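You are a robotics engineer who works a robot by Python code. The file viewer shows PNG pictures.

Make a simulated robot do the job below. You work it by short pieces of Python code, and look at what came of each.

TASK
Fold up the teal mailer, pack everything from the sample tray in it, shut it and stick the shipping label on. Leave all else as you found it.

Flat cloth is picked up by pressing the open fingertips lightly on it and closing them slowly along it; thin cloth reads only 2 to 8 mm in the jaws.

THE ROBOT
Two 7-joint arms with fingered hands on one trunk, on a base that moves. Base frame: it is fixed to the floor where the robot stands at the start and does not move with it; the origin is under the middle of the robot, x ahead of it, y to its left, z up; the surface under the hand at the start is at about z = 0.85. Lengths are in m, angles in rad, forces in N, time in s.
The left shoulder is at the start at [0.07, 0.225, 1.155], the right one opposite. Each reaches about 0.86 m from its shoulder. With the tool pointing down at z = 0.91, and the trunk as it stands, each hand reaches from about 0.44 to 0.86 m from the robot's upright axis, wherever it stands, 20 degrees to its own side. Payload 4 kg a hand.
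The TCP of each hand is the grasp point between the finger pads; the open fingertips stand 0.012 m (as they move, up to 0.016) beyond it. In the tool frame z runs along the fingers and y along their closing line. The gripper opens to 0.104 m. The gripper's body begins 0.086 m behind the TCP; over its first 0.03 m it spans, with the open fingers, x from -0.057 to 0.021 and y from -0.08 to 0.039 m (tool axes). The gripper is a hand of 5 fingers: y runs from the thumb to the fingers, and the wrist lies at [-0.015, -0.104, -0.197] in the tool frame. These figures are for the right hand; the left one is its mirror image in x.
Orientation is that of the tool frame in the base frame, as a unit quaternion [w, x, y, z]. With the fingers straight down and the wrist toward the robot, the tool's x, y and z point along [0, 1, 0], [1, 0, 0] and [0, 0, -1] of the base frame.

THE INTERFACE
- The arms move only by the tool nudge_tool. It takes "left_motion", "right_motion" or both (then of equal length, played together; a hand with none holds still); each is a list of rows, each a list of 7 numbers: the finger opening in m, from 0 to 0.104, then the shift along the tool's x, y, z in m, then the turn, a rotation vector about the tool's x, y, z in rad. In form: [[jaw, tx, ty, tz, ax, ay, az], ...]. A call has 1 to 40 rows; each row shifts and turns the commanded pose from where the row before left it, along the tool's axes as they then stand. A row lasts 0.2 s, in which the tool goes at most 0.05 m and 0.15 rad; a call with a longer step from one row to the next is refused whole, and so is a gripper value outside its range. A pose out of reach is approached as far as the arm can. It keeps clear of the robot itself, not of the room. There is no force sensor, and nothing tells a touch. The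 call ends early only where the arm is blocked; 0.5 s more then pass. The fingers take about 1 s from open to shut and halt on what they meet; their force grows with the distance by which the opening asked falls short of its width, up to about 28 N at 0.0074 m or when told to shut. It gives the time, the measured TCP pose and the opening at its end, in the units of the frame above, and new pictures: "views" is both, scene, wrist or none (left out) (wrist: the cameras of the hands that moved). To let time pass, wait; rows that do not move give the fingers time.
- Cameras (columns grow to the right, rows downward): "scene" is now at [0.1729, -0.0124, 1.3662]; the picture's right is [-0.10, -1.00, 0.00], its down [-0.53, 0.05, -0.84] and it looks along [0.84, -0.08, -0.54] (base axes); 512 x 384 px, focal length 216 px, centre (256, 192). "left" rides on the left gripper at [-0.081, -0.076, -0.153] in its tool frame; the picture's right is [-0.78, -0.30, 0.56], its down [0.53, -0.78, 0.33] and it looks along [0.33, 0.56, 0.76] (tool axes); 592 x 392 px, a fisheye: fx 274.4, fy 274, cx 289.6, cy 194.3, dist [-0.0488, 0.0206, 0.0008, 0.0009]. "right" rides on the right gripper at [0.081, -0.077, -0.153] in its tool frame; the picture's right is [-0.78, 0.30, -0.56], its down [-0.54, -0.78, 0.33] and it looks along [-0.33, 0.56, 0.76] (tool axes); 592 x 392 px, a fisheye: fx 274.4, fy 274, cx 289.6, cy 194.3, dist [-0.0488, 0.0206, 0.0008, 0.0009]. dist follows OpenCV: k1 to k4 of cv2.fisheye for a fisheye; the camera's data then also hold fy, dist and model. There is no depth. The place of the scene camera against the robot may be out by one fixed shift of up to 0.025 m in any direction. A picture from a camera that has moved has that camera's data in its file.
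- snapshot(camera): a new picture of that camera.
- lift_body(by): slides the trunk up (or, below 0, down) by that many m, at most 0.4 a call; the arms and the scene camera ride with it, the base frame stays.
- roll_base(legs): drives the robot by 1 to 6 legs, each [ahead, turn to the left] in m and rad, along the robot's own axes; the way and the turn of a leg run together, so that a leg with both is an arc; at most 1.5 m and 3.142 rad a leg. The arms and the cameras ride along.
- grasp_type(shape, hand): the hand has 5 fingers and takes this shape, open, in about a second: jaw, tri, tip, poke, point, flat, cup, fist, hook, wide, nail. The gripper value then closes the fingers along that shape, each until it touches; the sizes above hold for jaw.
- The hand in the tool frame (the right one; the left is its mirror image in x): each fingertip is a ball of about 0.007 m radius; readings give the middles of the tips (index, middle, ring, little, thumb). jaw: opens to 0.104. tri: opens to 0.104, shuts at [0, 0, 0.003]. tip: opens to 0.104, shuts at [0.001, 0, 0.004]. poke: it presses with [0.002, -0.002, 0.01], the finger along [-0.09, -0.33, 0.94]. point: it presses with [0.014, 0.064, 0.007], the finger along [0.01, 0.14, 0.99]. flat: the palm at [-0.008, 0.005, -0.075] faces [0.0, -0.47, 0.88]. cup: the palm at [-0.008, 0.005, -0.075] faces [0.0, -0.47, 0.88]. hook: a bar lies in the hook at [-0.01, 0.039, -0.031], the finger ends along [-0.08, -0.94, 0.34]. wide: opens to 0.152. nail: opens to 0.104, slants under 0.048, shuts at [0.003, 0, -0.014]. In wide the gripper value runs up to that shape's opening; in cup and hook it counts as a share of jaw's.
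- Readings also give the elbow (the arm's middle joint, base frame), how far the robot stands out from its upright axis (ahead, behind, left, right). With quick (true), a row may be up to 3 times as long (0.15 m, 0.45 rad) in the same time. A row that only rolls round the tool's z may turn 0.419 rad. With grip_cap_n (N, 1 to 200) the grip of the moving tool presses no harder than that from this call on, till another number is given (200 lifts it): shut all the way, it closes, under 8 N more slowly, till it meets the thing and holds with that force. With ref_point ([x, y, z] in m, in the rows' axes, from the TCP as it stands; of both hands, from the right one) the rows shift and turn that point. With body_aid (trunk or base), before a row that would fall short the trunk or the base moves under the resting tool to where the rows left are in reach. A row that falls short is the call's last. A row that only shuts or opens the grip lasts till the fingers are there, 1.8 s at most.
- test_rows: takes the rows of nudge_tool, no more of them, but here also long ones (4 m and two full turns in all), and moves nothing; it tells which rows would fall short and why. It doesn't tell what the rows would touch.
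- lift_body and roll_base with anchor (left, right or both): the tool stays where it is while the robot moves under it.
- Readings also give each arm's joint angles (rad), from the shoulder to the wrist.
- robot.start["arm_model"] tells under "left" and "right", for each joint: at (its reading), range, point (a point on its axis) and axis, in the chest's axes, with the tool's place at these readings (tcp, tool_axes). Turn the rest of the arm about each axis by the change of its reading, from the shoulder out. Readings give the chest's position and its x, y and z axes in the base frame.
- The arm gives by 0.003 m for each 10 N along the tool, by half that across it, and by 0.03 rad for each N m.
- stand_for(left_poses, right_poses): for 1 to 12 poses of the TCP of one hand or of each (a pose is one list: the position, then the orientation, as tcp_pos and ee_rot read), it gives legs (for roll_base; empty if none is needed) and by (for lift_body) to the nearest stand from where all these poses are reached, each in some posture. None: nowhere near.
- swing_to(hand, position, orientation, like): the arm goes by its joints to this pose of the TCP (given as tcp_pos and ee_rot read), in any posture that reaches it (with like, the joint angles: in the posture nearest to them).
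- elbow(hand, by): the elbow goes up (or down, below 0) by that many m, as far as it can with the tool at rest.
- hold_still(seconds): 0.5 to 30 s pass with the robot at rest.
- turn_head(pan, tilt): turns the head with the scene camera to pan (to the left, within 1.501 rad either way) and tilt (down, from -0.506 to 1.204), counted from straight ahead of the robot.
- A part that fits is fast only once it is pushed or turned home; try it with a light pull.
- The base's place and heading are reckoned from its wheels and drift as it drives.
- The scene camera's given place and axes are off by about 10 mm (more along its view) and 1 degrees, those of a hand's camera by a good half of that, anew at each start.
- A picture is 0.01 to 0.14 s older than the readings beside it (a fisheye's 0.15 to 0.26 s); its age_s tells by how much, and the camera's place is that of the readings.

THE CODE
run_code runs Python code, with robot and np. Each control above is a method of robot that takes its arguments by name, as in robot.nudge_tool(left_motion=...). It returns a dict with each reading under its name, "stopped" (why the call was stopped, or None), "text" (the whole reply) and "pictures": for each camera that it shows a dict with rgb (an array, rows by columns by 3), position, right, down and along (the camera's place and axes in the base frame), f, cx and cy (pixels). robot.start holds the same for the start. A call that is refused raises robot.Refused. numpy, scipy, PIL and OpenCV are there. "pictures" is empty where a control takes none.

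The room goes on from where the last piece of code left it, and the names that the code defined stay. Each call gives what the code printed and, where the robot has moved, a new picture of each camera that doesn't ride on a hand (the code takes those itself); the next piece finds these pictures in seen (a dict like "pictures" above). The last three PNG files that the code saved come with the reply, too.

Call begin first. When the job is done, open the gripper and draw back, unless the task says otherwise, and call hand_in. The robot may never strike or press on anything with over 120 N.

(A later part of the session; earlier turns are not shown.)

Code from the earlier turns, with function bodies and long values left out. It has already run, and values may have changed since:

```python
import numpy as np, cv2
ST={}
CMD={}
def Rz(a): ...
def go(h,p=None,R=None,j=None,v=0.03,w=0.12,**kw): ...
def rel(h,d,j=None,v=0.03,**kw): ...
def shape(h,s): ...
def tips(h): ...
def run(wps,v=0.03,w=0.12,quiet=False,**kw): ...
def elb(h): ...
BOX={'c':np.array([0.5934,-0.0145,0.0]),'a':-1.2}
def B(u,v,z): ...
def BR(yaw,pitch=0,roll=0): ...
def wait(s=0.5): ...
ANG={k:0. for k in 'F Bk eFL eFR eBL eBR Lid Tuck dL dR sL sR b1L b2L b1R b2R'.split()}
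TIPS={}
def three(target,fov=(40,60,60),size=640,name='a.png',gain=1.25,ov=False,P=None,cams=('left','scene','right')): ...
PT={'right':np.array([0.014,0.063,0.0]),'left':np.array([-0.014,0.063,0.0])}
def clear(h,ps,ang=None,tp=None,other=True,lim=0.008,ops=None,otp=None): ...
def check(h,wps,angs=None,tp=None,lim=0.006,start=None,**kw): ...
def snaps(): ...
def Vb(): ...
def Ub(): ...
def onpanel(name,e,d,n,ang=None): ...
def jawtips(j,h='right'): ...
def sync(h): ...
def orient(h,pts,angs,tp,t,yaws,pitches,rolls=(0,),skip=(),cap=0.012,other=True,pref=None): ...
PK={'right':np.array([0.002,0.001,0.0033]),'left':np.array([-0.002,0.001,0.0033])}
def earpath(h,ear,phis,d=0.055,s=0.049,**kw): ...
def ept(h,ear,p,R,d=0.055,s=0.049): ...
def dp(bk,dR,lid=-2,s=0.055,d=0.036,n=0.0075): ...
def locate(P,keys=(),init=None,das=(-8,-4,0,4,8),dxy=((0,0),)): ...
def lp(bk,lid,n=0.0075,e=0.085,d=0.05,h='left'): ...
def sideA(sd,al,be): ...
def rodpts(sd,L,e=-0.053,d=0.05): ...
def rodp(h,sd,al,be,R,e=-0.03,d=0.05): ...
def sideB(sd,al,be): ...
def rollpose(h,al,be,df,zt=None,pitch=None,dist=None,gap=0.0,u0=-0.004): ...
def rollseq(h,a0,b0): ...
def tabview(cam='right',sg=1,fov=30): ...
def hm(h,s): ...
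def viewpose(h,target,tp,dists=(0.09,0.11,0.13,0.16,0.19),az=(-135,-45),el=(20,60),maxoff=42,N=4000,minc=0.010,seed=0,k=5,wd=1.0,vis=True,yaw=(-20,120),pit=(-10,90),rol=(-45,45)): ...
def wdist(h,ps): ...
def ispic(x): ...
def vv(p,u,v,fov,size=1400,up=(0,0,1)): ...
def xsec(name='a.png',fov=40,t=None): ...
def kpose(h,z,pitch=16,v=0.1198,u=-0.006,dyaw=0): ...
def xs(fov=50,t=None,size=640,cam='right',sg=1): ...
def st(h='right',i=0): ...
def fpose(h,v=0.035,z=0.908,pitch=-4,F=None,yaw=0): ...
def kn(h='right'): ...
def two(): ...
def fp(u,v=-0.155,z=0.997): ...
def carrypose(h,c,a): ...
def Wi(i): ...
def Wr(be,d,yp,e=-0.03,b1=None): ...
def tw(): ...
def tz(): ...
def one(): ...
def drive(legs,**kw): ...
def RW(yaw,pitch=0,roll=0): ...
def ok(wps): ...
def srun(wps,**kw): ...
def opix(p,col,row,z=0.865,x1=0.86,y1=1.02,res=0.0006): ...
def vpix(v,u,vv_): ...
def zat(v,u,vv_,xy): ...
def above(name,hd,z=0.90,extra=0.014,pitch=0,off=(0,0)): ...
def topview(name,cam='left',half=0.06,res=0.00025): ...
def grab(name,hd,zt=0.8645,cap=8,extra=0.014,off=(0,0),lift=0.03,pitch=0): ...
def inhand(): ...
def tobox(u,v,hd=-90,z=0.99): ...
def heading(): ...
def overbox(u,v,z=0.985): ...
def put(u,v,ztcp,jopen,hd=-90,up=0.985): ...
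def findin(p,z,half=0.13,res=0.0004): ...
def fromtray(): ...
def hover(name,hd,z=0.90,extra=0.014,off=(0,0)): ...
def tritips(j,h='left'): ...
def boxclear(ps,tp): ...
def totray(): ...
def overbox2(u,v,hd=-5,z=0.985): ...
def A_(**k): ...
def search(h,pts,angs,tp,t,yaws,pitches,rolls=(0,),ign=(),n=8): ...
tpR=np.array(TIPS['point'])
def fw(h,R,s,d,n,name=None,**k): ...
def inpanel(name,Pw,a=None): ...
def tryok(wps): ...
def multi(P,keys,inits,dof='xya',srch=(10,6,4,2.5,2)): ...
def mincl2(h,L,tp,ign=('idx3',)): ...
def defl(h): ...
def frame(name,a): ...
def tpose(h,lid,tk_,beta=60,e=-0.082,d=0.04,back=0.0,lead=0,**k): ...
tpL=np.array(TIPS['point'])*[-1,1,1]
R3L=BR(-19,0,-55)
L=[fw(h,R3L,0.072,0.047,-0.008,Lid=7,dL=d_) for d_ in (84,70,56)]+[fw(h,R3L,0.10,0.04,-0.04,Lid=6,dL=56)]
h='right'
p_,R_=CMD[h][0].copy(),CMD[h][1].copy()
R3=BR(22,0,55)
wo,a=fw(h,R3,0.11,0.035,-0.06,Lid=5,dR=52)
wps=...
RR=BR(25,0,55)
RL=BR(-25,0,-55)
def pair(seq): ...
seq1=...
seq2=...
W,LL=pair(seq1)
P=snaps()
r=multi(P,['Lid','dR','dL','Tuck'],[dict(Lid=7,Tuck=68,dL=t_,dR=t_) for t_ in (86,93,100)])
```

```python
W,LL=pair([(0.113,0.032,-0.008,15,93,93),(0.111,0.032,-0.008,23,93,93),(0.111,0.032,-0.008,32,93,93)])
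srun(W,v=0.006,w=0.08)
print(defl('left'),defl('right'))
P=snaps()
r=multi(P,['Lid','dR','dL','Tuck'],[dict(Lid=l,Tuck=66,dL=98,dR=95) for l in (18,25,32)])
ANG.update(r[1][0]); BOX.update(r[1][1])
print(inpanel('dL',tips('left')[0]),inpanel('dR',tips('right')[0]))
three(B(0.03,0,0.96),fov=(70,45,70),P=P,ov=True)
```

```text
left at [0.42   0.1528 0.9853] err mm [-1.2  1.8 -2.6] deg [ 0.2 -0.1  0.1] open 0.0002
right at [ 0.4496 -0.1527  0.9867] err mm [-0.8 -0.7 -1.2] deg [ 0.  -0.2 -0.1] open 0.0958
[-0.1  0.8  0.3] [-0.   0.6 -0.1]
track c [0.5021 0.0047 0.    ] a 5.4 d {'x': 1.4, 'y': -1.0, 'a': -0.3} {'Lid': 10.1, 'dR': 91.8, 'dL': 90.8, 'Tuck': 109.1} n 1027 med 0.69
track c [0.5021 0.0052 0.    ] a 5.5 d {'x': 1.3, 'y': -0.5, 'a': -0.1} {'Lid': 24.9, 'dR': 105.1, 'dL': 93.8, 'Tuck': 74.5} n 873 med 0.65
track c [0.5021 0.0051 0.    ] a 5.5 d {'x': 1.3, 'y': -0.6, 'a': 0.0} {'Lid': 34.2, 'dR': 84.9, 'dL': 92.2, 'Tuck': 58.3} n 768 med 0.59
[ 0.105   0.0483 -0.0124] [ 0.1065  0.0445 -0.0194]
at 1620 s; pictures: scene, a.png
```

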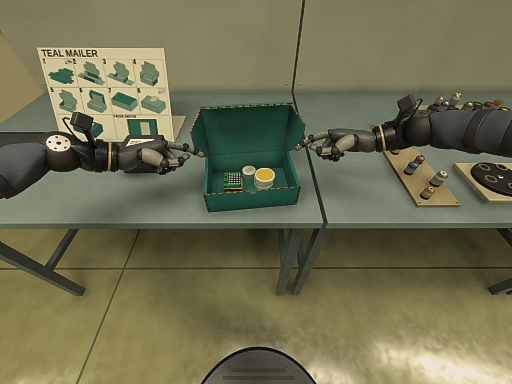

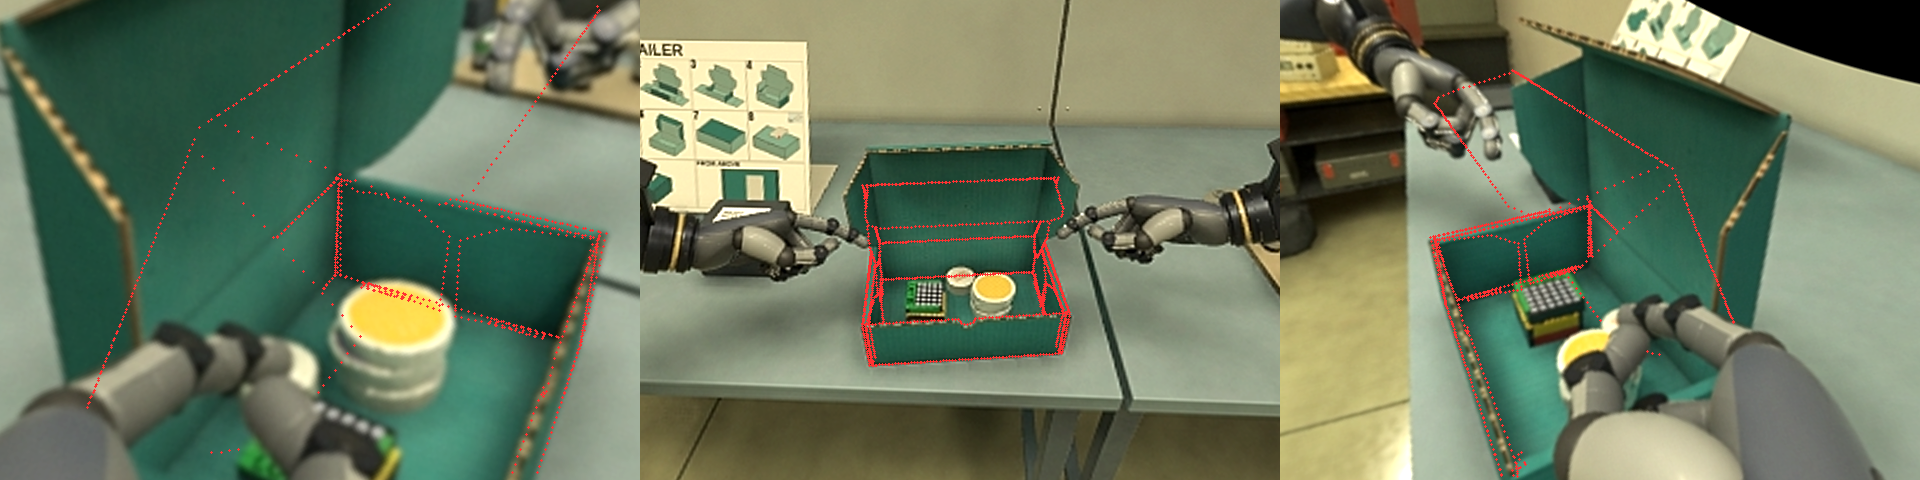

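```python
V_=np.array(Vb())
run({h:[(CMD[h][0]+sg*0.075*V_+[0,0,0.03],CMD[h][1],0.104)] for h,sg in (('left',1),('right',-1))},v=0.03)
P=snaps()
r=multi(P,['Lid','dR','dL','Tuck'],[dict(Lid=2,Tuck=66,dL=60,dR=56)])
ANG.update(r[0][0]); BOX.update(r[0][1])
def corner(h,lid,gam=0,dv=0.0,up=0.0,th=93,tk_=70,sT=0.112,dT=0.038,dt=0.02,vf=0.085,hl=None):
    """thumb on the dust flap, fingers on the tuck; dv: drawn outward, up: raised along the lid"""
    sg=1 if h=='left' else -1
    a=A_(Lid=lid,Tuck=tk_,dL=th,dR=th)
    T_=np.array(onpanel('dL' if h=='left' else 'dR',sT,dT,-0.010,a))
    I_=np.array(onpanel('Tuck',sg*vf,dt,-0.010,a))
    o,eh,sh,mh=frame('Lid',a)
    D=I_-T_; L_=np.linalg.norm(D); y=D/L_
    z=-sg*np.array(Vb())-0.6*sh; z-=y*(z@y); z-= 0*mh; z/=np.linalg.norm(z)
    x=np.cross(y,z); f=x if x@mh>0 else -x
    z=np.cos(np.radians(gam))*z-np.sin(np.radians(gam))*f; x=np.cross(y,z)
    R=np.column_stack([x,y,z]); j=float(np.sqrt(L_**2-0.006**2)-0.0145)
    tj=np.array(jawtips(j,h))
    # turn about z so that thumb->index lies along D
    q=tj[0]-tj[4]; ang=np.arctan2(q[0],q[1]); R=R@Rz(np.degrees(ang)) if abs(Rz(90)[0,0])<1e-6 else R@Rz(ang)
    p=T_-R@tj[4]+sg*dv*np.array(Vb())+up*sh
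    return (p,R,j),a
for h in ('left','right'):
    w,a=corner(h,7); tj=np.array(jawtips(w[2],h))@w[1].T+w[0]
    print(h,round(w[2],4),[inpanel('Tuck',t_,a) for t_ in tj[:4]],inpanel('dL' if h=='left' else 'dR',tj[4],a))
    for gam in (-10,0,15,30):
        LLh=[corner(h,l,gam) for l in (5,20,35,55)]
        print(gam,mincl2(h,LLh,jawtips(w[2],h),ign=('idx3','mid3','th3')),[wdist(h,x[0][:2])[0] for x in LLh])
```

```text
left at [0.4106 0.2268 1.0171] err mm [-3.3  1.1 -0.8] deg [ 0.2 -0.1  0.1] open 0.0002
right at [ 0.4554 -0.2261  1.0168] err mm [-2.1  0.6 -1.1] deg [-0.1 -0.2 -0.1] open 0.0958
track c [0.5028 0.0048 0.    ] a 5.4 d {'x': 0.7, 'y': -0.3, 'a': -0.5} {'Lid': 0.9, 'dR': 65.6, 'dL': 65.9, 'Tuck': 68.1} n 1376 med 0.56
left 0.057 [array([ 0.0837,  0.0197, -0.0092]), array([ 0.0869,  0.0031, -0.0086]), array([ 0.0929, -0.012 , -0.0106]), array([ 0.1102, -0.0242, -0.0176])] [ 0.112  0.038 -0.01 ]
-10 (5, ('Lid', 'ring3'), 0) [0.556, 0.524, 0.5, 0.485]
0 (6, ('Lid', 'ring3'), 0) [0.521, 0.491, 0.471, 0.467]
15 (7, ('Tuck', 'ring3'), 0) [0.47, 0.443, 0.433, 0.449]
30 (9, ('Lid', 'ring3'), 0) [0.422, 0.401, 0.404, 0.442]
right 0.057 [array([-0.0837,  0.0197, -0.0092]), array([-0.0869,  0.0031, -0.0086]), array([-0.0929, -0.012 , -0.0106]), array([-0.1102, -0.0242, -0.0176])] [ 0.112  0.038 -0.01 ]
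-10 (5, ('Lid', 'ring3'), 0) [0.618, 0.587, 0.563, 0.547]
0 (6, ('Lid', 'ring3'), 0) [0.584, 0.554, 0.534, 0.528]
15 (7, ('Tuck', 'ring3'), 0) [0.532, 0.505, 0.494, 0.506]
30 (5, ('table', 'wrist'), 3) [0.483, 0.461, 0.461, 0.494]
at 1622 s; pictures: scene
```

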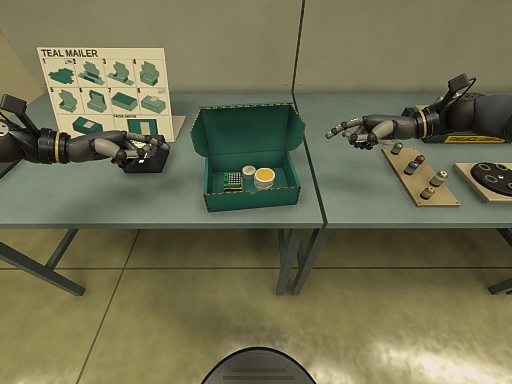

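```python
BOX['c']=np.array([0.502,0.0052,0]); BOX['a']=5.4
run({h:[(CMD[h][0]+sg*0.02*V_+[0.02,0,0.05],CMD[h][1],0.104)] for h,sg in (('left',1),('right',-1))},v=0.03,quiet=True)
shape('left','jaw'); shape('right','jaw')
def cpair(seq):
    W={'left':[],'right':[]}; LL={'left':[],'right':[]}
    for k in seq:
        for h in W:
            x=corner(h,**k); W[h].append(x[0]); LL[h].append(x)
    return W,LL
sA=[dict(lid=2,dv=0.085,up=0.012),dict(lid=2,dv=0.035,up=0.012)]
sB=[dict(lid=3,dv=0.018,up=0.010),dict(lid=5,dv=0.0,up=0.006)]
sC=[dict(lid=l) for l in (7,15,25,35,45,55)]
W,LL=cpair(sA+sB+sC)
for h in W: print(check(h,W[h][:2],tp=jawtips(0.057,h),lim=0.006))
print(tryok(W))
for h in W: print(h,tryok({h:W[h]}))
```

```text
None
None
ok
left ok
right ok
at 1625 s; pictures: scene
```

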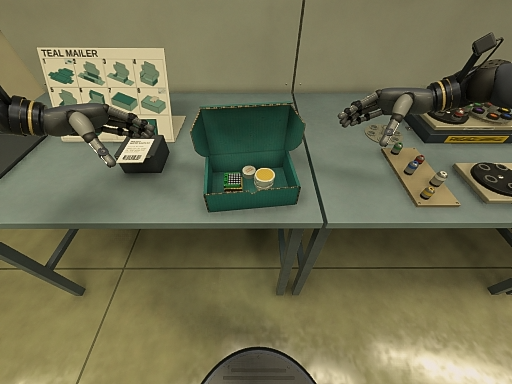

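```python
W,LL=cpair(sA)
srun(W,v=0.025,w=0.1)
P=snaps()
r=multi(P,['Lid','dR','dL','Tuck'],[dict(Lid=2,Tuck=66,dL=62,dR=60)])
ANG.update(r[0][0]); BOX.update(r[0][1])
for h in W:
    tt=np.array(tips(h)); print(h,[inpanel('Tuck',t_) for t_ in tt[:2]],inpanel('dL' if h=='left' else 'dR',tt[4]))
three(B(0.05,0,1.02),fov=(80,50,80),P=P,ov=True)
```

```text
left at [0.5314 0.1492 1.0726] err mm [-0.2  1.  -3.4] deg [ 0.1  0.1 -0.1] open 0.0568
right at [ 0.5569 -0.1289  1.075 ] err mm [-1.   0.8 -1. ] deg [-0.2 -0.1 -0.1] open 0.0573
track c [0.5037 0.0049 0.    ] a 5.3 d {'x': 1.7, 'y': -0.3, 'a': -0.4} {'Lid': 0.8, 'dR': 61.9, 'dL': 66.0, 'Tuck': 68.1} n 1417 med 0.61
left [array([ 0.1202,  0.0289, -0.0133]), array([ 0.1235,  0.0131, -0.014 ])] [ 0.1182  0.0572 -0.0218]
right [array([-0.1169,  0.0301, -0.0159]), array([-0.1195,  0.0129, -0.0164])] [ 0.122   0.0576 -0.0156]
at 1629 s; pictures: scene, a.png
```

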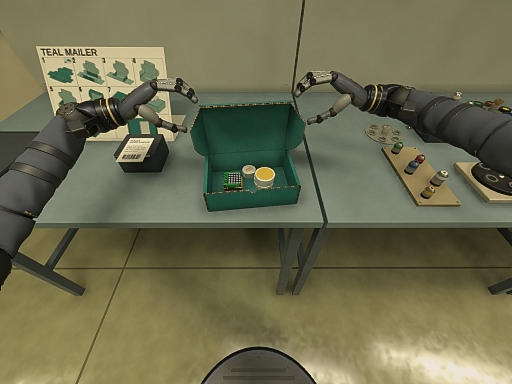

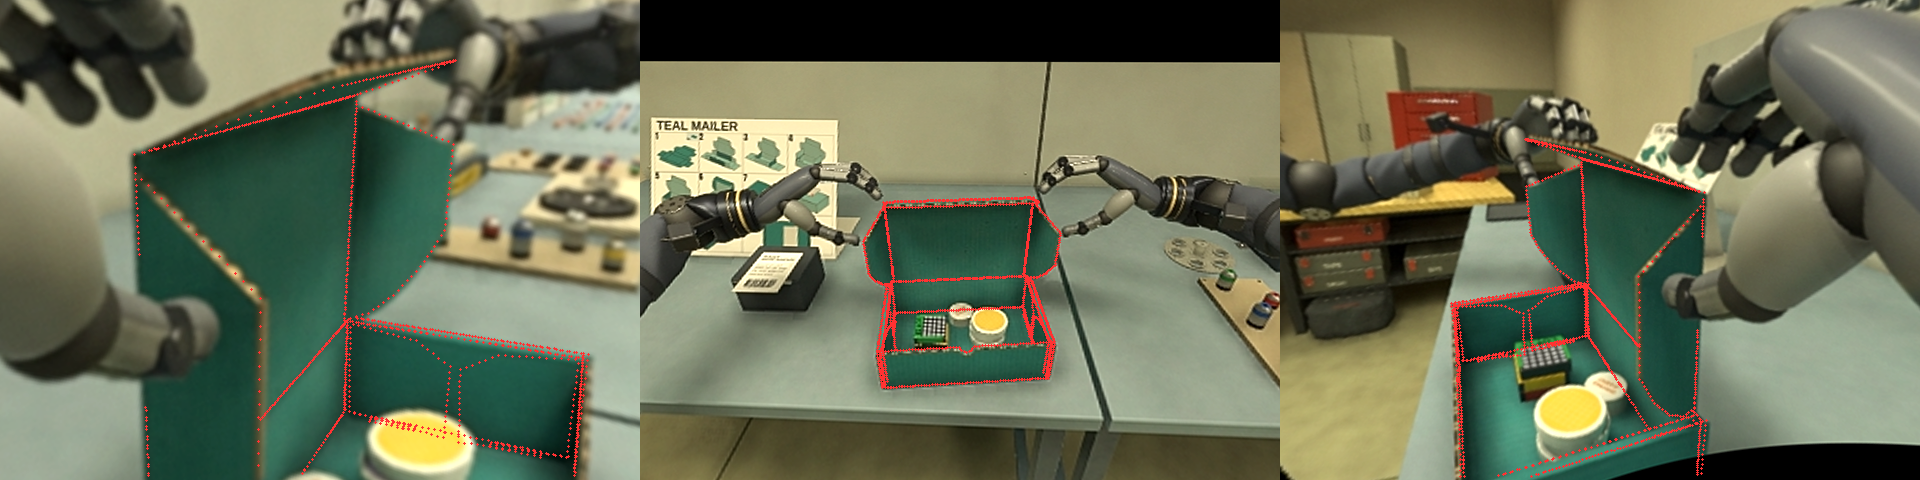

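```python
BOX['c']=np.array([0.503,0.005,0]); BOX['a']=5.35
W,LL=cpair([dict(lid=0,dv=0.028,up=0.013),dict(lid=0.5,dv=0.014,up=0.012),dict(lid=2,dv=0.001,up=0.008)])
for w in W['left']: w[0][2]+=0.002
srun(W,v=0.005,w=0.05)
P=snaps()
r=multi(P,['Lid','dR','dL','Tuck'],[dict(Lid=4,Tuck=68,dL=t_,dR=t_) for t_ in (86,96)])
ANG.update(r[1][0]); BOX.update(r[1][1])
for h in W:
    tt=np.array(tips(h)); print(h,[inpanel('Tuck',t_) for t_ in tt[:2]],inpanel('dL' if h=='left' else 'dR',tt[4]))
three(B(0.05,0,1.0),fov=(90,50,90),P=P,ov=True)
```

```text
left at [0.5357 0.1157 1.0736] err mm [-0.5  1.6 -0.4] deg [ 0.1  0.4 -0.3] open 0.0573
right at [ 0.5565 -0.0981  1.0705] err mm [ 0.6 -2.1 -1.5] deg [-0.5  0.1  0. ] open 0.0579
track c [0.5036 0.005  0.    ] a 5.2 d {'x': 0.6, 'y': -0.0, 'a': -0.3} {'Lid': 1.5, 'dR': 86.8, 'dL': 92.3, 'Tuck': 67.5} n 1294 med 0.56
track c [0.5036 0.005  0.    ] a 5.3 d {'x': 0.6, 'y': -0.0, 'a': -0.3} {'Lid': 1.5, 'dR': 86.8, 'dL': 92.3, 'Tuck': 67.5} n 1293 med 0.56
left [array([ 0.0865,  0.0262, -0.0155]), array([ 0.0896,  0.0104, -0.016 ])] [ 0.1198  0.0404 -0.0112]
right [array([-0.0861,  0.0242, -0.0133]), array([-0.0887,  0.007 , -0.0136])] [ 0.1171  0.0403 -0.0082]
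at 1631 s; pictures: scene, a.png
```

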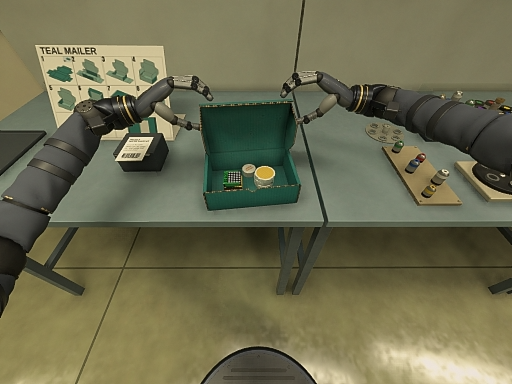

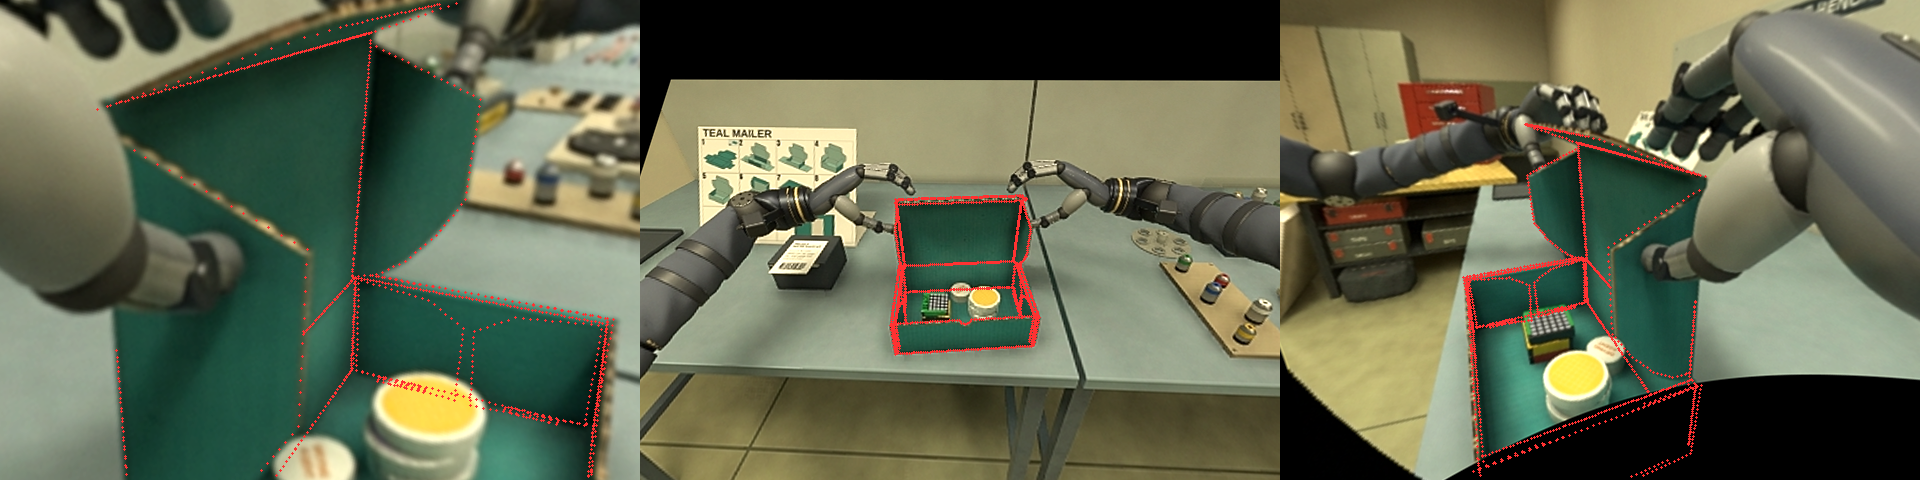

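```python
DV={'left':-0.0005,'right':-0.0035}; DZ={'left':0.0005,'right':0.0}
def cpair2(seq):
    W={'left':[],'right':[]}; LL={'left':[],'right':[]}
    for k in seq:
        for h in W:
            kk=dict(k); kk['dv']=kk.get('dv',0)+DV[h]
            x=corner(h,**kk); x[0][0][2]+=DZ[h]; W[h].append(x[0]); LL[h].append(x)
    return W,LL
def look2(l,t=68,dl=94,dr=93,tgt=None,fov=(90,50,90)):
    global P
    P=snaps()
    r=multi(P,['Lid','dR','dL','Tuck'],[dict(Lid=l_,Tuck=t,dL=dl,dR=dr) for l_ in (l,l-6)])
    ANG.update(r[0][0]); BOX.update(r[0][1])
    for h in ('left','right'):
        tt=np.array(tips(h)); print(h,[inpanel('Tuck',t_) for t_ in tt[:3]],inpanel('dL' if h=='left' else 'dR',tt[4]))
    three(B(0.03,0,0.97) if tgt is None else tgt,fov=fov,P=P,ov=True)
W,LL=cpair2([dict(lid=1.5,up=0.001),dict(lid=4,up=-0.002),dict(lid=10,up=-0.003),dict(lid=16,up=-0.003)])
srun(W,v=0.005,w=0.05)
look2(16)
```

```text
left at [0.5028 0.1109 1.0493] err mm [-3.2  1.3 -0.2] deg [-0.1  0.2 -0.2] open 0.0568
right at [ 0.523  -0.0955  1.0496] err mm [-1.8 -0.9  0.6] deg [-0.2 -0.2  0.1] open 0.0575
track c [0.5036 0.0066 0.    ] a 5.6 d {'x': 0.0, 'y': 1.6, 'a': 1.3} {'Lid': 17.2, 'dR': 93.4, 'dL': 99.0, 'Tuck': 71.1} n 1255 med 0.61
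track c [0.5036 0.0067 0.    ] a 5.6 d {'x': -0.0, 'y': 1.8, 'a': 1.3} {'Lid': 17.1, 'dR': 93.1, 'dL': 99.1, 'Tuck': 51.4} n 1221 med 0.63
left [array([ 0.0836,  0.0176, -0.0091]), array([ 0.0853,  0.0012, -0.008 ]), array([ 0.0922, -0.0148, -0.0079])] [ 0.1091  0.0374 -0.012 ]
right [array([-0.0823,  0.0181, -0.0076]), array([-0.085 ,  0.0014, -0.0073]), array([-0.0919, -0.0132, -0.009 ])] [ 0.11    0.0385 -0.0085]
at 1634 s; pictures: scene, a.png
```

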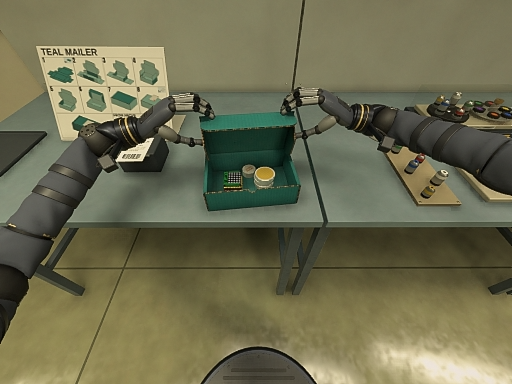

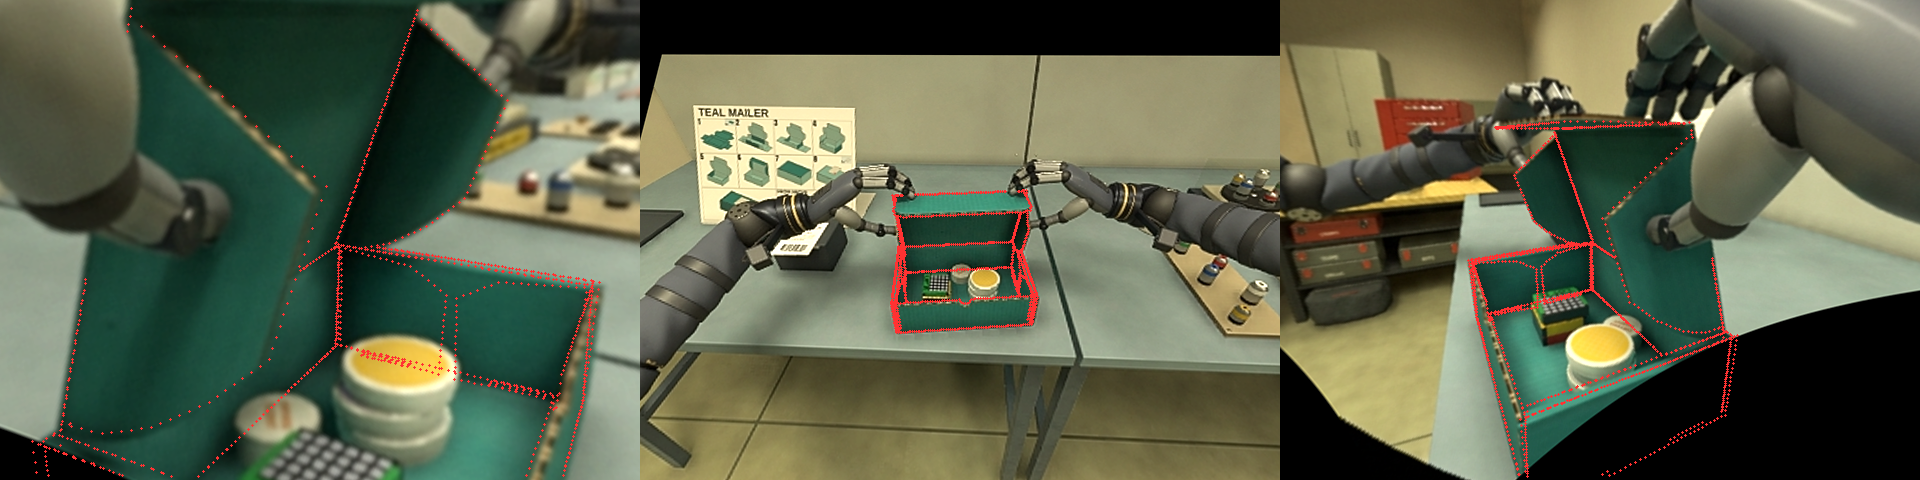

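```python
BOX['c']=np.array([0.503,0.0055,0]); BOX['a']=5.4
W,LL=cpair2([dict(lid=22,up=-0.003),dict(lid=28,up=-0.003),dict(lid=33,up=-0.003)])
srun(W,v=0.005,w=0.05)
look2(34,t=72,dl=96,dr=93)
```

```text
left at [0.4696 0.1081 1.0258] err mm [-2.3  1.   0.7] deg [0.3 0.1 0.1] open 0.0535
right at [ 0.4899 -0.0981  1.0241] err mm [-1.3 -1.  -0.5] deg [-0.4 -0.1 -0.1] open 0.0569
track c [0.504  0.0047 0.    ] a 5.5 d {'x': 1.0, 'y': -0.8, 'a': 0.2} {'Lid': 34.6, 'dR': 96.0, 'dL': 93.1, 'Tuck': 73.1} n 1154 med 0.58
track c [0.5038 0.0047 0.    ] a 5.6 d {'x': 0.8, 'y': -0.8, 'a': 0.5} {'Lid': 34.6, 'dR': 96.1, 'dL': 97.6, 'Tuck': 72.6} n 1153 med 0.58
left [array([ 0.0858,  0.0169, -0.0089]), array([ 0.0885,  0.0001, -0.0086]), array([ 0.0979, -0.0138, -0.004 ])] [ 0.1129  0.0367 -0.0106]
right [array([-0.0797,  0.0163, -0.0082]), array([-0.0835, -0.0017, -0.0087]), array([-0.0892, -0.015 , -0.0082])] [ 0.1099  0.0373 -0.0078]
at 1636 s; pictures: scene, a.png
```

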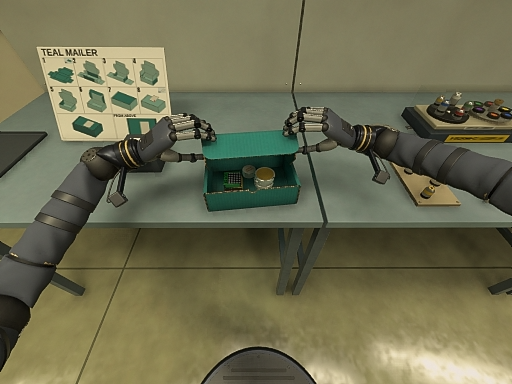

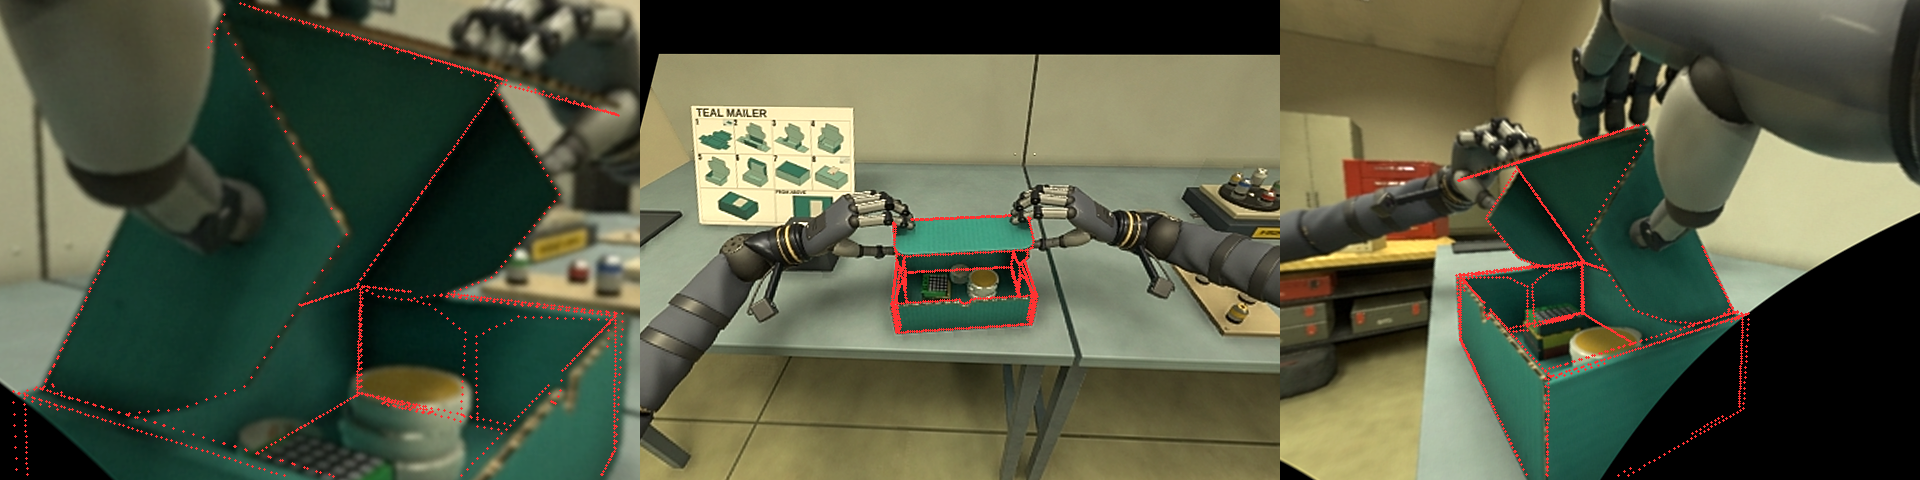

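```python
BOX['c']=np.array([0.503,0.0055,0]); BOX['a']=5.4
W,LL=cpair2([dict(lid=40,up=-0.003,dv=0.0005),dict(lid=46,up=-0.003,dv=0.0015),dict(lid=52,up=-0.003,dv=0.003),dict(lid=57,up=-0.003,dv=0.004)])
for h in W:
    print(h,[c for c in clear(h,LL[h][-1][0][:2],LL[h][-1][1],jawtips(0.057,h),lim=0.04) if c[0] not in ('Lid','Tuck','dL','dR')])
srun(W,v=0.005,w=0.05)
look2(58,t=73,dl=90,dr=90)
```

```text
left [('F', 'th2', 37), ('F', 'th3', 37), ('eFL', 'th2', 29), ('eFL', 'th3', 21), ('sL', 'th1', 39), ('sL', 'th2', 20), ('sL', 'th3', 14), ('bL', 'th1', 39), ('bL', 'th2', 20), ('bL', 'th3', 13), ('iL', 'th2', 28), ('iL', 'th3', 16)]
right [('F', 'th2', 36), ('F', 'th3', 36), ('eFR', 'th2', 25), ('eFR', 'th3', 20), ('sR', 'th1', 36), ('sR', 'th2', 17), ('sR', 'th3', 13), ('bR', 'th1', 36), ('bR', 'th2', 17), ('bR', 'th3', 12), ('iR', 'th2', 25), ('iR', 'th3', 14), ('table', 'cam', 29), ('legs', 'cam', 34)]
left at [0.4395 0.1092 0.9764] err mm [-0.1  1.2 -0.1] deg [-0.1  0.1  0.1] open 0.0551
right at [ 0.4584 -0.1053  0.9754] err mm [-1.3 -1.2 -0.6] deg [-0.2 -0.2  0. ] open 0.0569
track c [0.5039 0.0048 0.    ] a 5.7 d {'x': 0.9, 'y': -0.7, 'a': 0.9} {'Lid': 58.3, 'dR': 92.4, 'dL': 83.7, 'Tuck': 73.1} n 734 med 0.49
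track c [0.5039 0.0048 0.    ] a 5.7 d {'x': 0.9, 'y': -0.7, 'a': 0.9} {'Lid': 58.3, 'dR': 92.4, 'dL': 83.2, 'Tuck': 73.2} n 736 med 0.50
left [array([ 0.0897,  0.0148, -0.0078]), array([ 0.0928, -0.0016, -0.007 ]), array([ 0.1022, -0.0155, -0.0024])] [ 0.1086  0.0376 -0.0093]
right [array([-0.0838,  0.0171, -0.0091]), array([-0.0873,  0.001 , -0.0072]), array([-0.0933, -0.0142, -0.0093])] [ 0.1105  0.0378 -0.0092]
at 1639 s; pictures: scene, a.png
```

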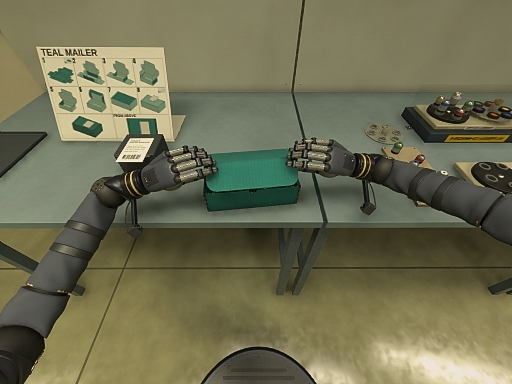

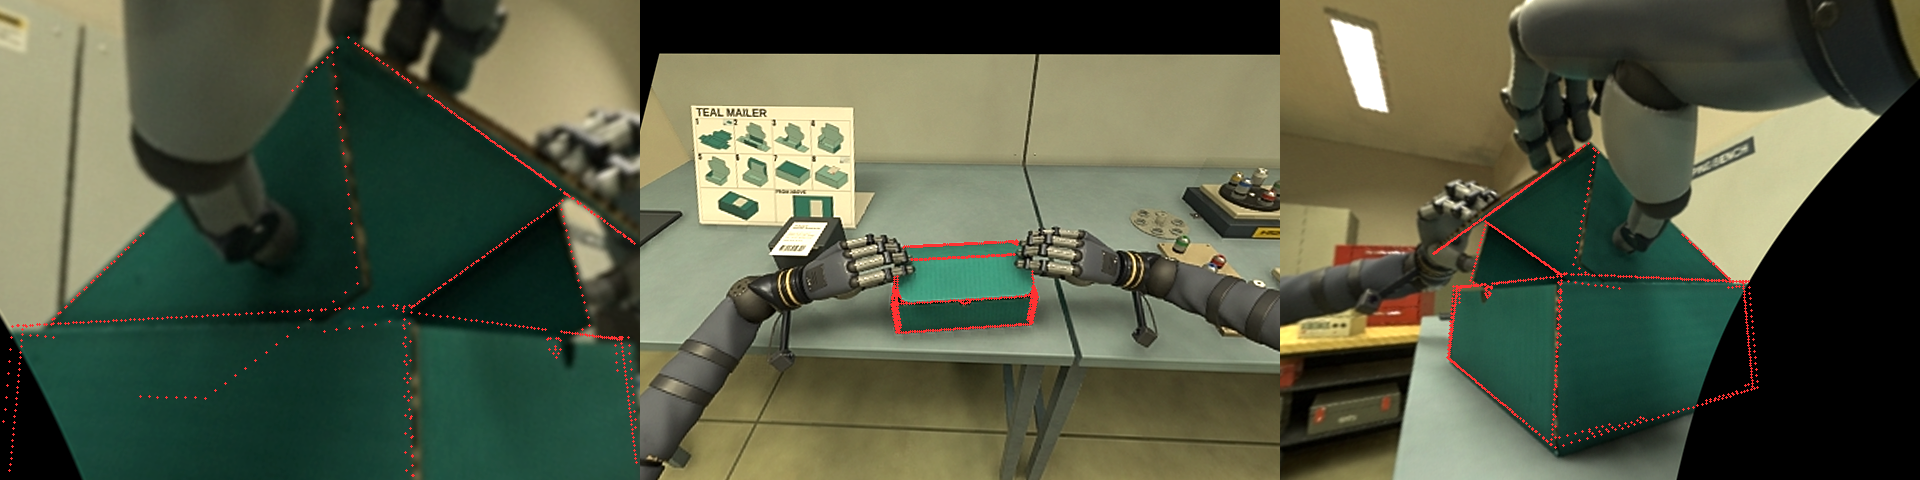

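```python
BOX['c']=np.array([0.5035,0.005,0]); BOX['a']=5.5
W,LL=cpair2([dict(lid=57,up=-0.001,dv=0.012),dict(lid=52,up=0.0,dv=0.012),dict(lid=46,up=0.002,dv=0.012),dict(lid=40,up=0.005,dv=0.012),dict(lid=34,up=0.012,dv=0.012)])
srun(W,v=0.006,w=0.05)
wait(2)
P=snaps()
r=multi(P,['Lid','dR','dL','Tuck'],[dict(Lid=l_,Tuck=68,dL=88,dR=88) for l_ in (35,41,47,53)])
three(B(0.0,0,0.97),fov=(90,50,90),P=P,ov=False)
```

```text
left at [0.4594 0.1174 1.0345] err mm [-1.3 -0.1 -1. ] deg [ 0.   0.2 -0.3] open 0.056
right at [ 0.4831 -0.1107  1.0328] err mm [ 0.6 -0.1 -2.2] deg [-0.1 -0.  -0.2] open 0.0573
track c [0.504  0.0038 0.    ] a 5.3 d {'x': 0.5, 'y': -1.2, 'a': -0.5} {'Lid': 45.2, 'dR': 89.5, 'dL': 89.3, 'Tuck': 56.8} n 1041 med 0.61
track c [0.5043 0.0038 0.    ] a 5.5 d {'x': 0.8, 'y': -1.2, 'a': -0.0} {'Lid': 45.2, 'dR': 91.1, 'dL': 87.5, 'Tuck': 64.0} n 1049 med 0.48
track c [0.5042 0.0039 0.    ] a 5.5 d {'x': 0.7, 'y': -1.1, 'a': 0.1} {'Lid': 45.2, 'dR': 91.1, 'dL': 89.1, 'Tuck': 64.1} n 1051 med 0.47
track c [0.504  0.0044 0.    ] a 5.8 d {'x': 0.5, 'y': -0.6, 'a': 0.9} {'Lid': 46.5, 'dR': 89.4, 'dL': 92.1, 'Tuck': 97.3} n 925 med 0.70
at 1645 s; pictures: scene, a.png
```

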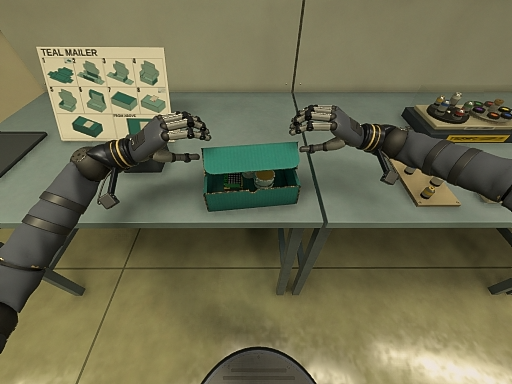

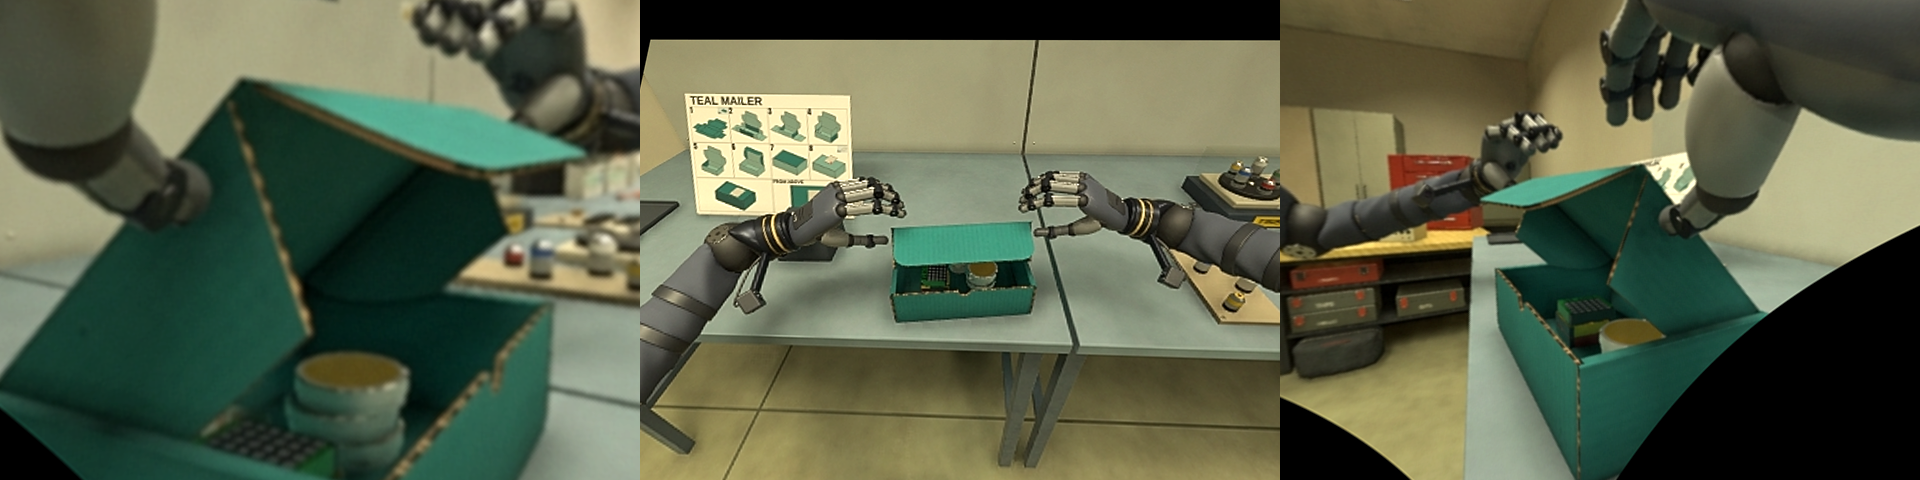

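```python
ANG.update(r[2][0]); BOX.update(r[2][1]); ANG.update(dL=89,dR=89)
V_=np.array(Vb()); U_=np.array(Ub())
run({h:[(CMD[h][0]+sg*0.07*V_+[0,0,0.04],CMD[h][1],0.057)] for h,sg in (('left',1),('right',-1))},v=0.03,quiet=True)
shape('left','point')
JT=0.055
def front(lid,tk_,v=0.065,d=0.046,nT=-0.009,nF=-0.009,roll=0,h='right',j=JT):
    a=A_(Lid=lid,Tuck=tk_)
    tj=np.array(jawtips(j,h)); Ld=tj[1][1]-tj[4][1]
    T_=np.array(onpanel('Tuck',v,d,nT,a)); o,eh,sh,mh=frame('Lid',a)
    sT,mT=(T_-o)@sh,(T_-o)@mh
    dm=nF-mT; ds=-np.sqrt(Ld**2-dm**2)
    y=(ds*sh+dm*mh)/Ld; x=np.array(Vb()); z=np.cross(x,y)
    c,s=np.cos(np.radians(roll)),np.sin(np.radians(roll)); z=c*z+s*x; x=np.cross(y,z)
    R=np.column_stack([x,y,z])
    return (T_-R@tj[4],R,j),a
LLr=[front(45,64,nT=-0.03,nF=-0.028),front(45,64,nT=-0.011,nF=-0.014),front(47,78,nF=-0.013),front(49,92,nF=-0.012),front(51,107,nF=-0.010),front(59,107),front(67,107)]
print([np.round(np.degrees(np.arcsin(x[0][1][2,1]))) for x in LLr],[wdist('right',x[0][:2])[0] for x in LLr])
print(mincl2('right',LLr,jawtips(JT,'right'),ign=('idx3','mid3','ring3','th3')))
print(clear('right',LLr[-1][0][:2],LLr[-1][1],jawtips(JT,'right'),lim=0.012))
pts=[B(0.0885,0.088,0.906)]
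o=search('left',pts,[A_(Lid=45)],tpL,PT['left'],(-20,-30,-40,-50),(-15,0,15),(-20,-35,-50),ign=('idx3',),n=16)
```

```text
[np.float64(11.0), np.float64(4.0), np.float64(13.0), np.float64(18.0), np.float64(18.0), np.float64(24.0), np.float64(32.0)] [0.438, 0.463, 0.435, 0.424, 0.431, 0.413, 0.402]
(9, ('Lid', 'lit3'), 5)
[('F', 'th3', 2), ('Lid', 'idx3', -2), ('Lid', 'mid3', -2), ('Lid', 'ring3', 0), ('Lid', 'lit3', 9), ('Tuck', 'th3', -2)]
(2, -50, -15, -35, ('Lid', 'th3'), 0.62, 0.62)
(2, -50, -15, -50, ('Bk', 'th3'), 0.645, 0.645)
(0, -50, -15, -20, ('Lid', 'th3'), 0.591, 0.591)
(-1, -40, -15, -35, ('Lid', 'th3'), 0.588, 0.588)
(-1, -40, -15, -50, ('bL', 'th3'), 0.608, 0.608)
(-4, -30, -15, -50, ('Lid', 'th3'), 0.571, 0.571)
(-4, -40, -15, -20, ('Lid', 'th3'), 0.565, 0.565)
(-5, -30, -15, -35, ('Lid', 'th3'), 0.556, 0.556)
(-6, -40, 0, -35, ('bL', 'th3'), 0.562, 0.562)
(-6, -50, 0, -20, ('Lid', 'th3'), 0.562, 0.562)
(-6, -50, 0, -35, ('bL', 'th3'), 0.599, 0.599)
(-7, -50, 0, -50, ('sL', 'th3'), 0.634, 0.634)
(-8, -20, -15, -50, ('Lid', 'th3'), 0.535, 0.535)
(-8, -40, 0, -20, ('dL', 'th3'), 0.529, 0.529)
(-9, -20, 0, -35, ('dL', 'th3'), 0.493, 0.493)
(-9, -20, 0, -50, ('bL', 'th3'), 0.515, 0.515)
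at 1647 s; pictures: scene
```

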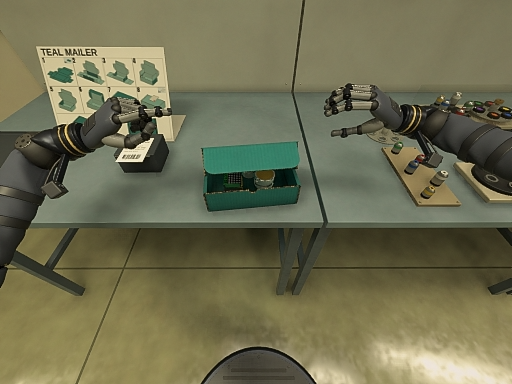

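```python
h='left'
tpK=np.array(TIPS['poke'])*[-1,1,1]
pts=[B(0.0885,0.07,0.908)]
print('poke'); o=search(h,pts,[A_(Lid=45)],tpK,PK[h],(-30,-50,-70,-90),(-15,0,15,30),(-20,0,20),ign=('idx3',),n=40)
tj=np.array(jawtips(0.0,h)); print('jaw'); o=search(h,pts,[A_(Lid=45)],tj,tj[0],(-50,-70,-90),(-15,0,15,30),(-20,0,20),ign=('idx3','th3'),n=12)
```

```text
poke
(8, -70, -15, -20, ('Bk', 'idx2'), 0.663, 0.663)
(4, -50, -15, -20, ('Lid', 'th2'), 0.63, 0.63)
(2, -70, 0, -20, ('Lid', 'th2'), 0.641, 0.641)
(2, -90, -15, -20, ('Bk', 'idx2'), 0.691, 0.691)
(2, -90, 0, -20, ('Bk', 'idx2'), 0.684, 0.684)
(2, -90, 15, -20, ('Bk', 'idx2'), 0.684, 0.684)
(1, -30, -15, -20, ('Lid', 'th2'), 0.595, 0.595)
(1, -90, 30, -20, ('Bk', 'th2'), 0.691, 0.691)
(0, -70, -15, 0, ('Lid', 'th2'), 0.607, 0.607)
(-1, -90, 0, 0, ('Bk', 'idx2'), 0.616, 0.616)
(-2, -50, -15, 0, ('Lid', 'th2'), 0.59, 0.59)
(-2, -90, -15, 0, ('Bk', 'idx1'), 0.625, 0.625)
(-3, -30, -15, 0, ('Lid', 'th2'), 0.577, 0.577)
(-4, -50, 0, -20, ('Lid', 'th2'), 0.595, 0.595)
(-5, -70, 15, -20, ('Lid', 'th2'), 0.628, 0.628)
(-6, -70, 0, 0, ('Lid', 'th2'), 0.58, 0.58)
(-6, -90, 15, 0, ('Lid', 'th2'), 0.615, 0.615)
(-8, -30, 0, -20, ('Lid', 'th2'), 0.55, 0.55)
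(-9, -70, 30, 0, ('dL', 'th2'), 0.556, 0.556)
(-10, -50, -15, 20, ('Lid', 'th2'), 0.551, 0.551)
(-10, -50, 0, 0, ('Lid', 'th2'), 0.548, 0.548)
(-10, -70, -15, 20, ('Lid', 'th2'), 0.549, 0.549)
(-10, -90, -15, 20, ('Lid', 'idx1'), 0.557, 0.557)
(-10, -90, 15, 20, ('dL', 'th2'), 0.547, 0.547)
(-10, -90, 30, 0, ('Bk', 'th2'), 0.621, 0.621)
(-11, -30, -15, 20, ('Lid', 'th2'), 0.562, 0.562)
(-11, -50, 15, -20, ('Lid', 'th2'), 0.569, 0.569)
(-11, -50, 30, -20, ('bL', 'th1'), 0.557, 0.557)
(-11, -70, 15, 0, ('Lid', 'th2'), 0.562, 0.562)
(-11, -70, 30, -20, ('Bk', 'th2'), 0.625, 0.625)
(-11, -90, 0, 20, ('Lid', 'th2'), 0.548, 0.548)
(-11, -90, 30, 20, ('iL', 'th2'), 0.555, 0.555)
(-12, -30, 0, 0, ('Lid', 'th1'), 0.526, 0.526)
(-14, -30, 15, -20, ('Lid', 'th1'), 0.516, 0.516)
(-14, -50, 15, 0, ('Lid', 'th1'), 0.516, 0.516)
(-15, -50, 0, 20, ('Lid', 'th1'), 0.507, 0.507)
(-15, -50, 30, 20, ('Lid', 'palm'), 0.457, 0.457)
(-16, -30, 15, 0, ('Lid', 'th1'), 0.484, 0.484)
(-16, -30, 30, -20, ('dL', 'th1'), 0.497, 0.497)
(-16, -70, 0, 20, ('Lid', 'th1'), 0.52, 0.52)
jaw
(6, -70, -15, -20, ('Bk', 'th2'), 0.663, 0.663)
(3, -90, -15, -20, ('Bk', 'idx2'), 0.693, 0.693)
(3, -90, 0, -20, ('Bk', 'idx2'), 0.687, 0.687)
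(3, -90, 15, -20, ('Bk', 'idx2'), 0.688, 0.688)
(3, -90, 30, -20, ('Bk', 'idx2'), 0.695, 0.695)
(2, -70, -15, 0, ('Lid', 'th2'), 0.607, 0.607)
(1, -70, 0, -20, ('Bk', 'th2'), 0.642, 0.642)
(0, -90, -15, 0, ('Bk', 'idx2'), 0.627, 0.627)
(0, -90, 0, 0, ('Bk', 'idx2'), 0.619, 0.619)
(0, -90, 15, 0, ('Bk', 'idx2'), 0.618, 0.618)
(-1, -50, -15, -20, ('Lid', 'th2'), 0.628, 0.628)
(-1, -70, 15, -20, ('Bk', 'th2'), 0.63, 0.63)
at 1647 s; pictures: none, as the robot has not moved
```

```python
h='left'
tj=np.array(jawtips(0.104,h))
for vv_ in (0.08,0.095):
    pts=[B(0.0885,vv_,0.907)]
    print('jaw open',vv_); o=search(h,pts,[A_(Lid=45)],tj,tj[0],(-20,-30,-40,-55),(-15,0,10),(-45,-30,-15,0),ign=('idx3',),n=10)
```

```text
jaw open 0.08
(11, -55, -15, -30, ('Bk', 'idx2'), 0.624, 0.624)
(10, -55, 0, -45, ('Bk', 'mid3'), 0.639, 0.639)
(9, -55, 0, -30, ('Bk', 'idx2'), 0.601, 0.601)
(8, -30, -15, -15, ('Bk', 'idx2'), 0.537, 0.537)
(8, -40, -15, -30, ('Bk', 'mid3'), 0.581, 0.581)
(8, -40, -15, -15, ('Bk', 'idx2'), 0.557, 0.557)
(8, -40, 0, -45, ('Bk', 'mid3'), 0.581, 0.581)
(8, -40, 10, -45, ('Bk', 'idx2'), 0.575, 0.575)
(8, -55, -15, -45, ('Bk', 'mid3'), 0.653, 0.653)
(8, -55, -15, -15, ('Bk', 'idx2'), 0.59, 0.59)
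jaw open 0.095
(11, -55, -15, -30, ('Bk', 'idx2'), 0.623, 0.623)
(10, -55, 0, -45, ('Bk', 'mid3'), 0.64, 0.64)
(9, -55, 0, -30, ('Bk', 'idx2'), 0.601, 0.601)
(8, -30, -15, -15, ('Bk', 'idx2'), 0.535, 0.535)
(8, -40, -15, -30, ('Bk', 'mid3'), 0.58, 0.58)
(8, -40, -15, -15, ('Bk', 'idx2'), 0.556, 0.556)
(8, -40, 0, -45, ('Bk', 'mid3'), 0.582, 0.582)
(8, -55, -15, -45, ('Bk', 'mid3'), 0.653, 0.653)
(8, -55, -15, -15, ('Bk', 'idx2'), 0.589, 0.589)
(7, -40, 0, -30, ('Bk', 'idx2'), 0.549, 0.549)
at 1647 s; pictures: none, as the robot has not moved
```

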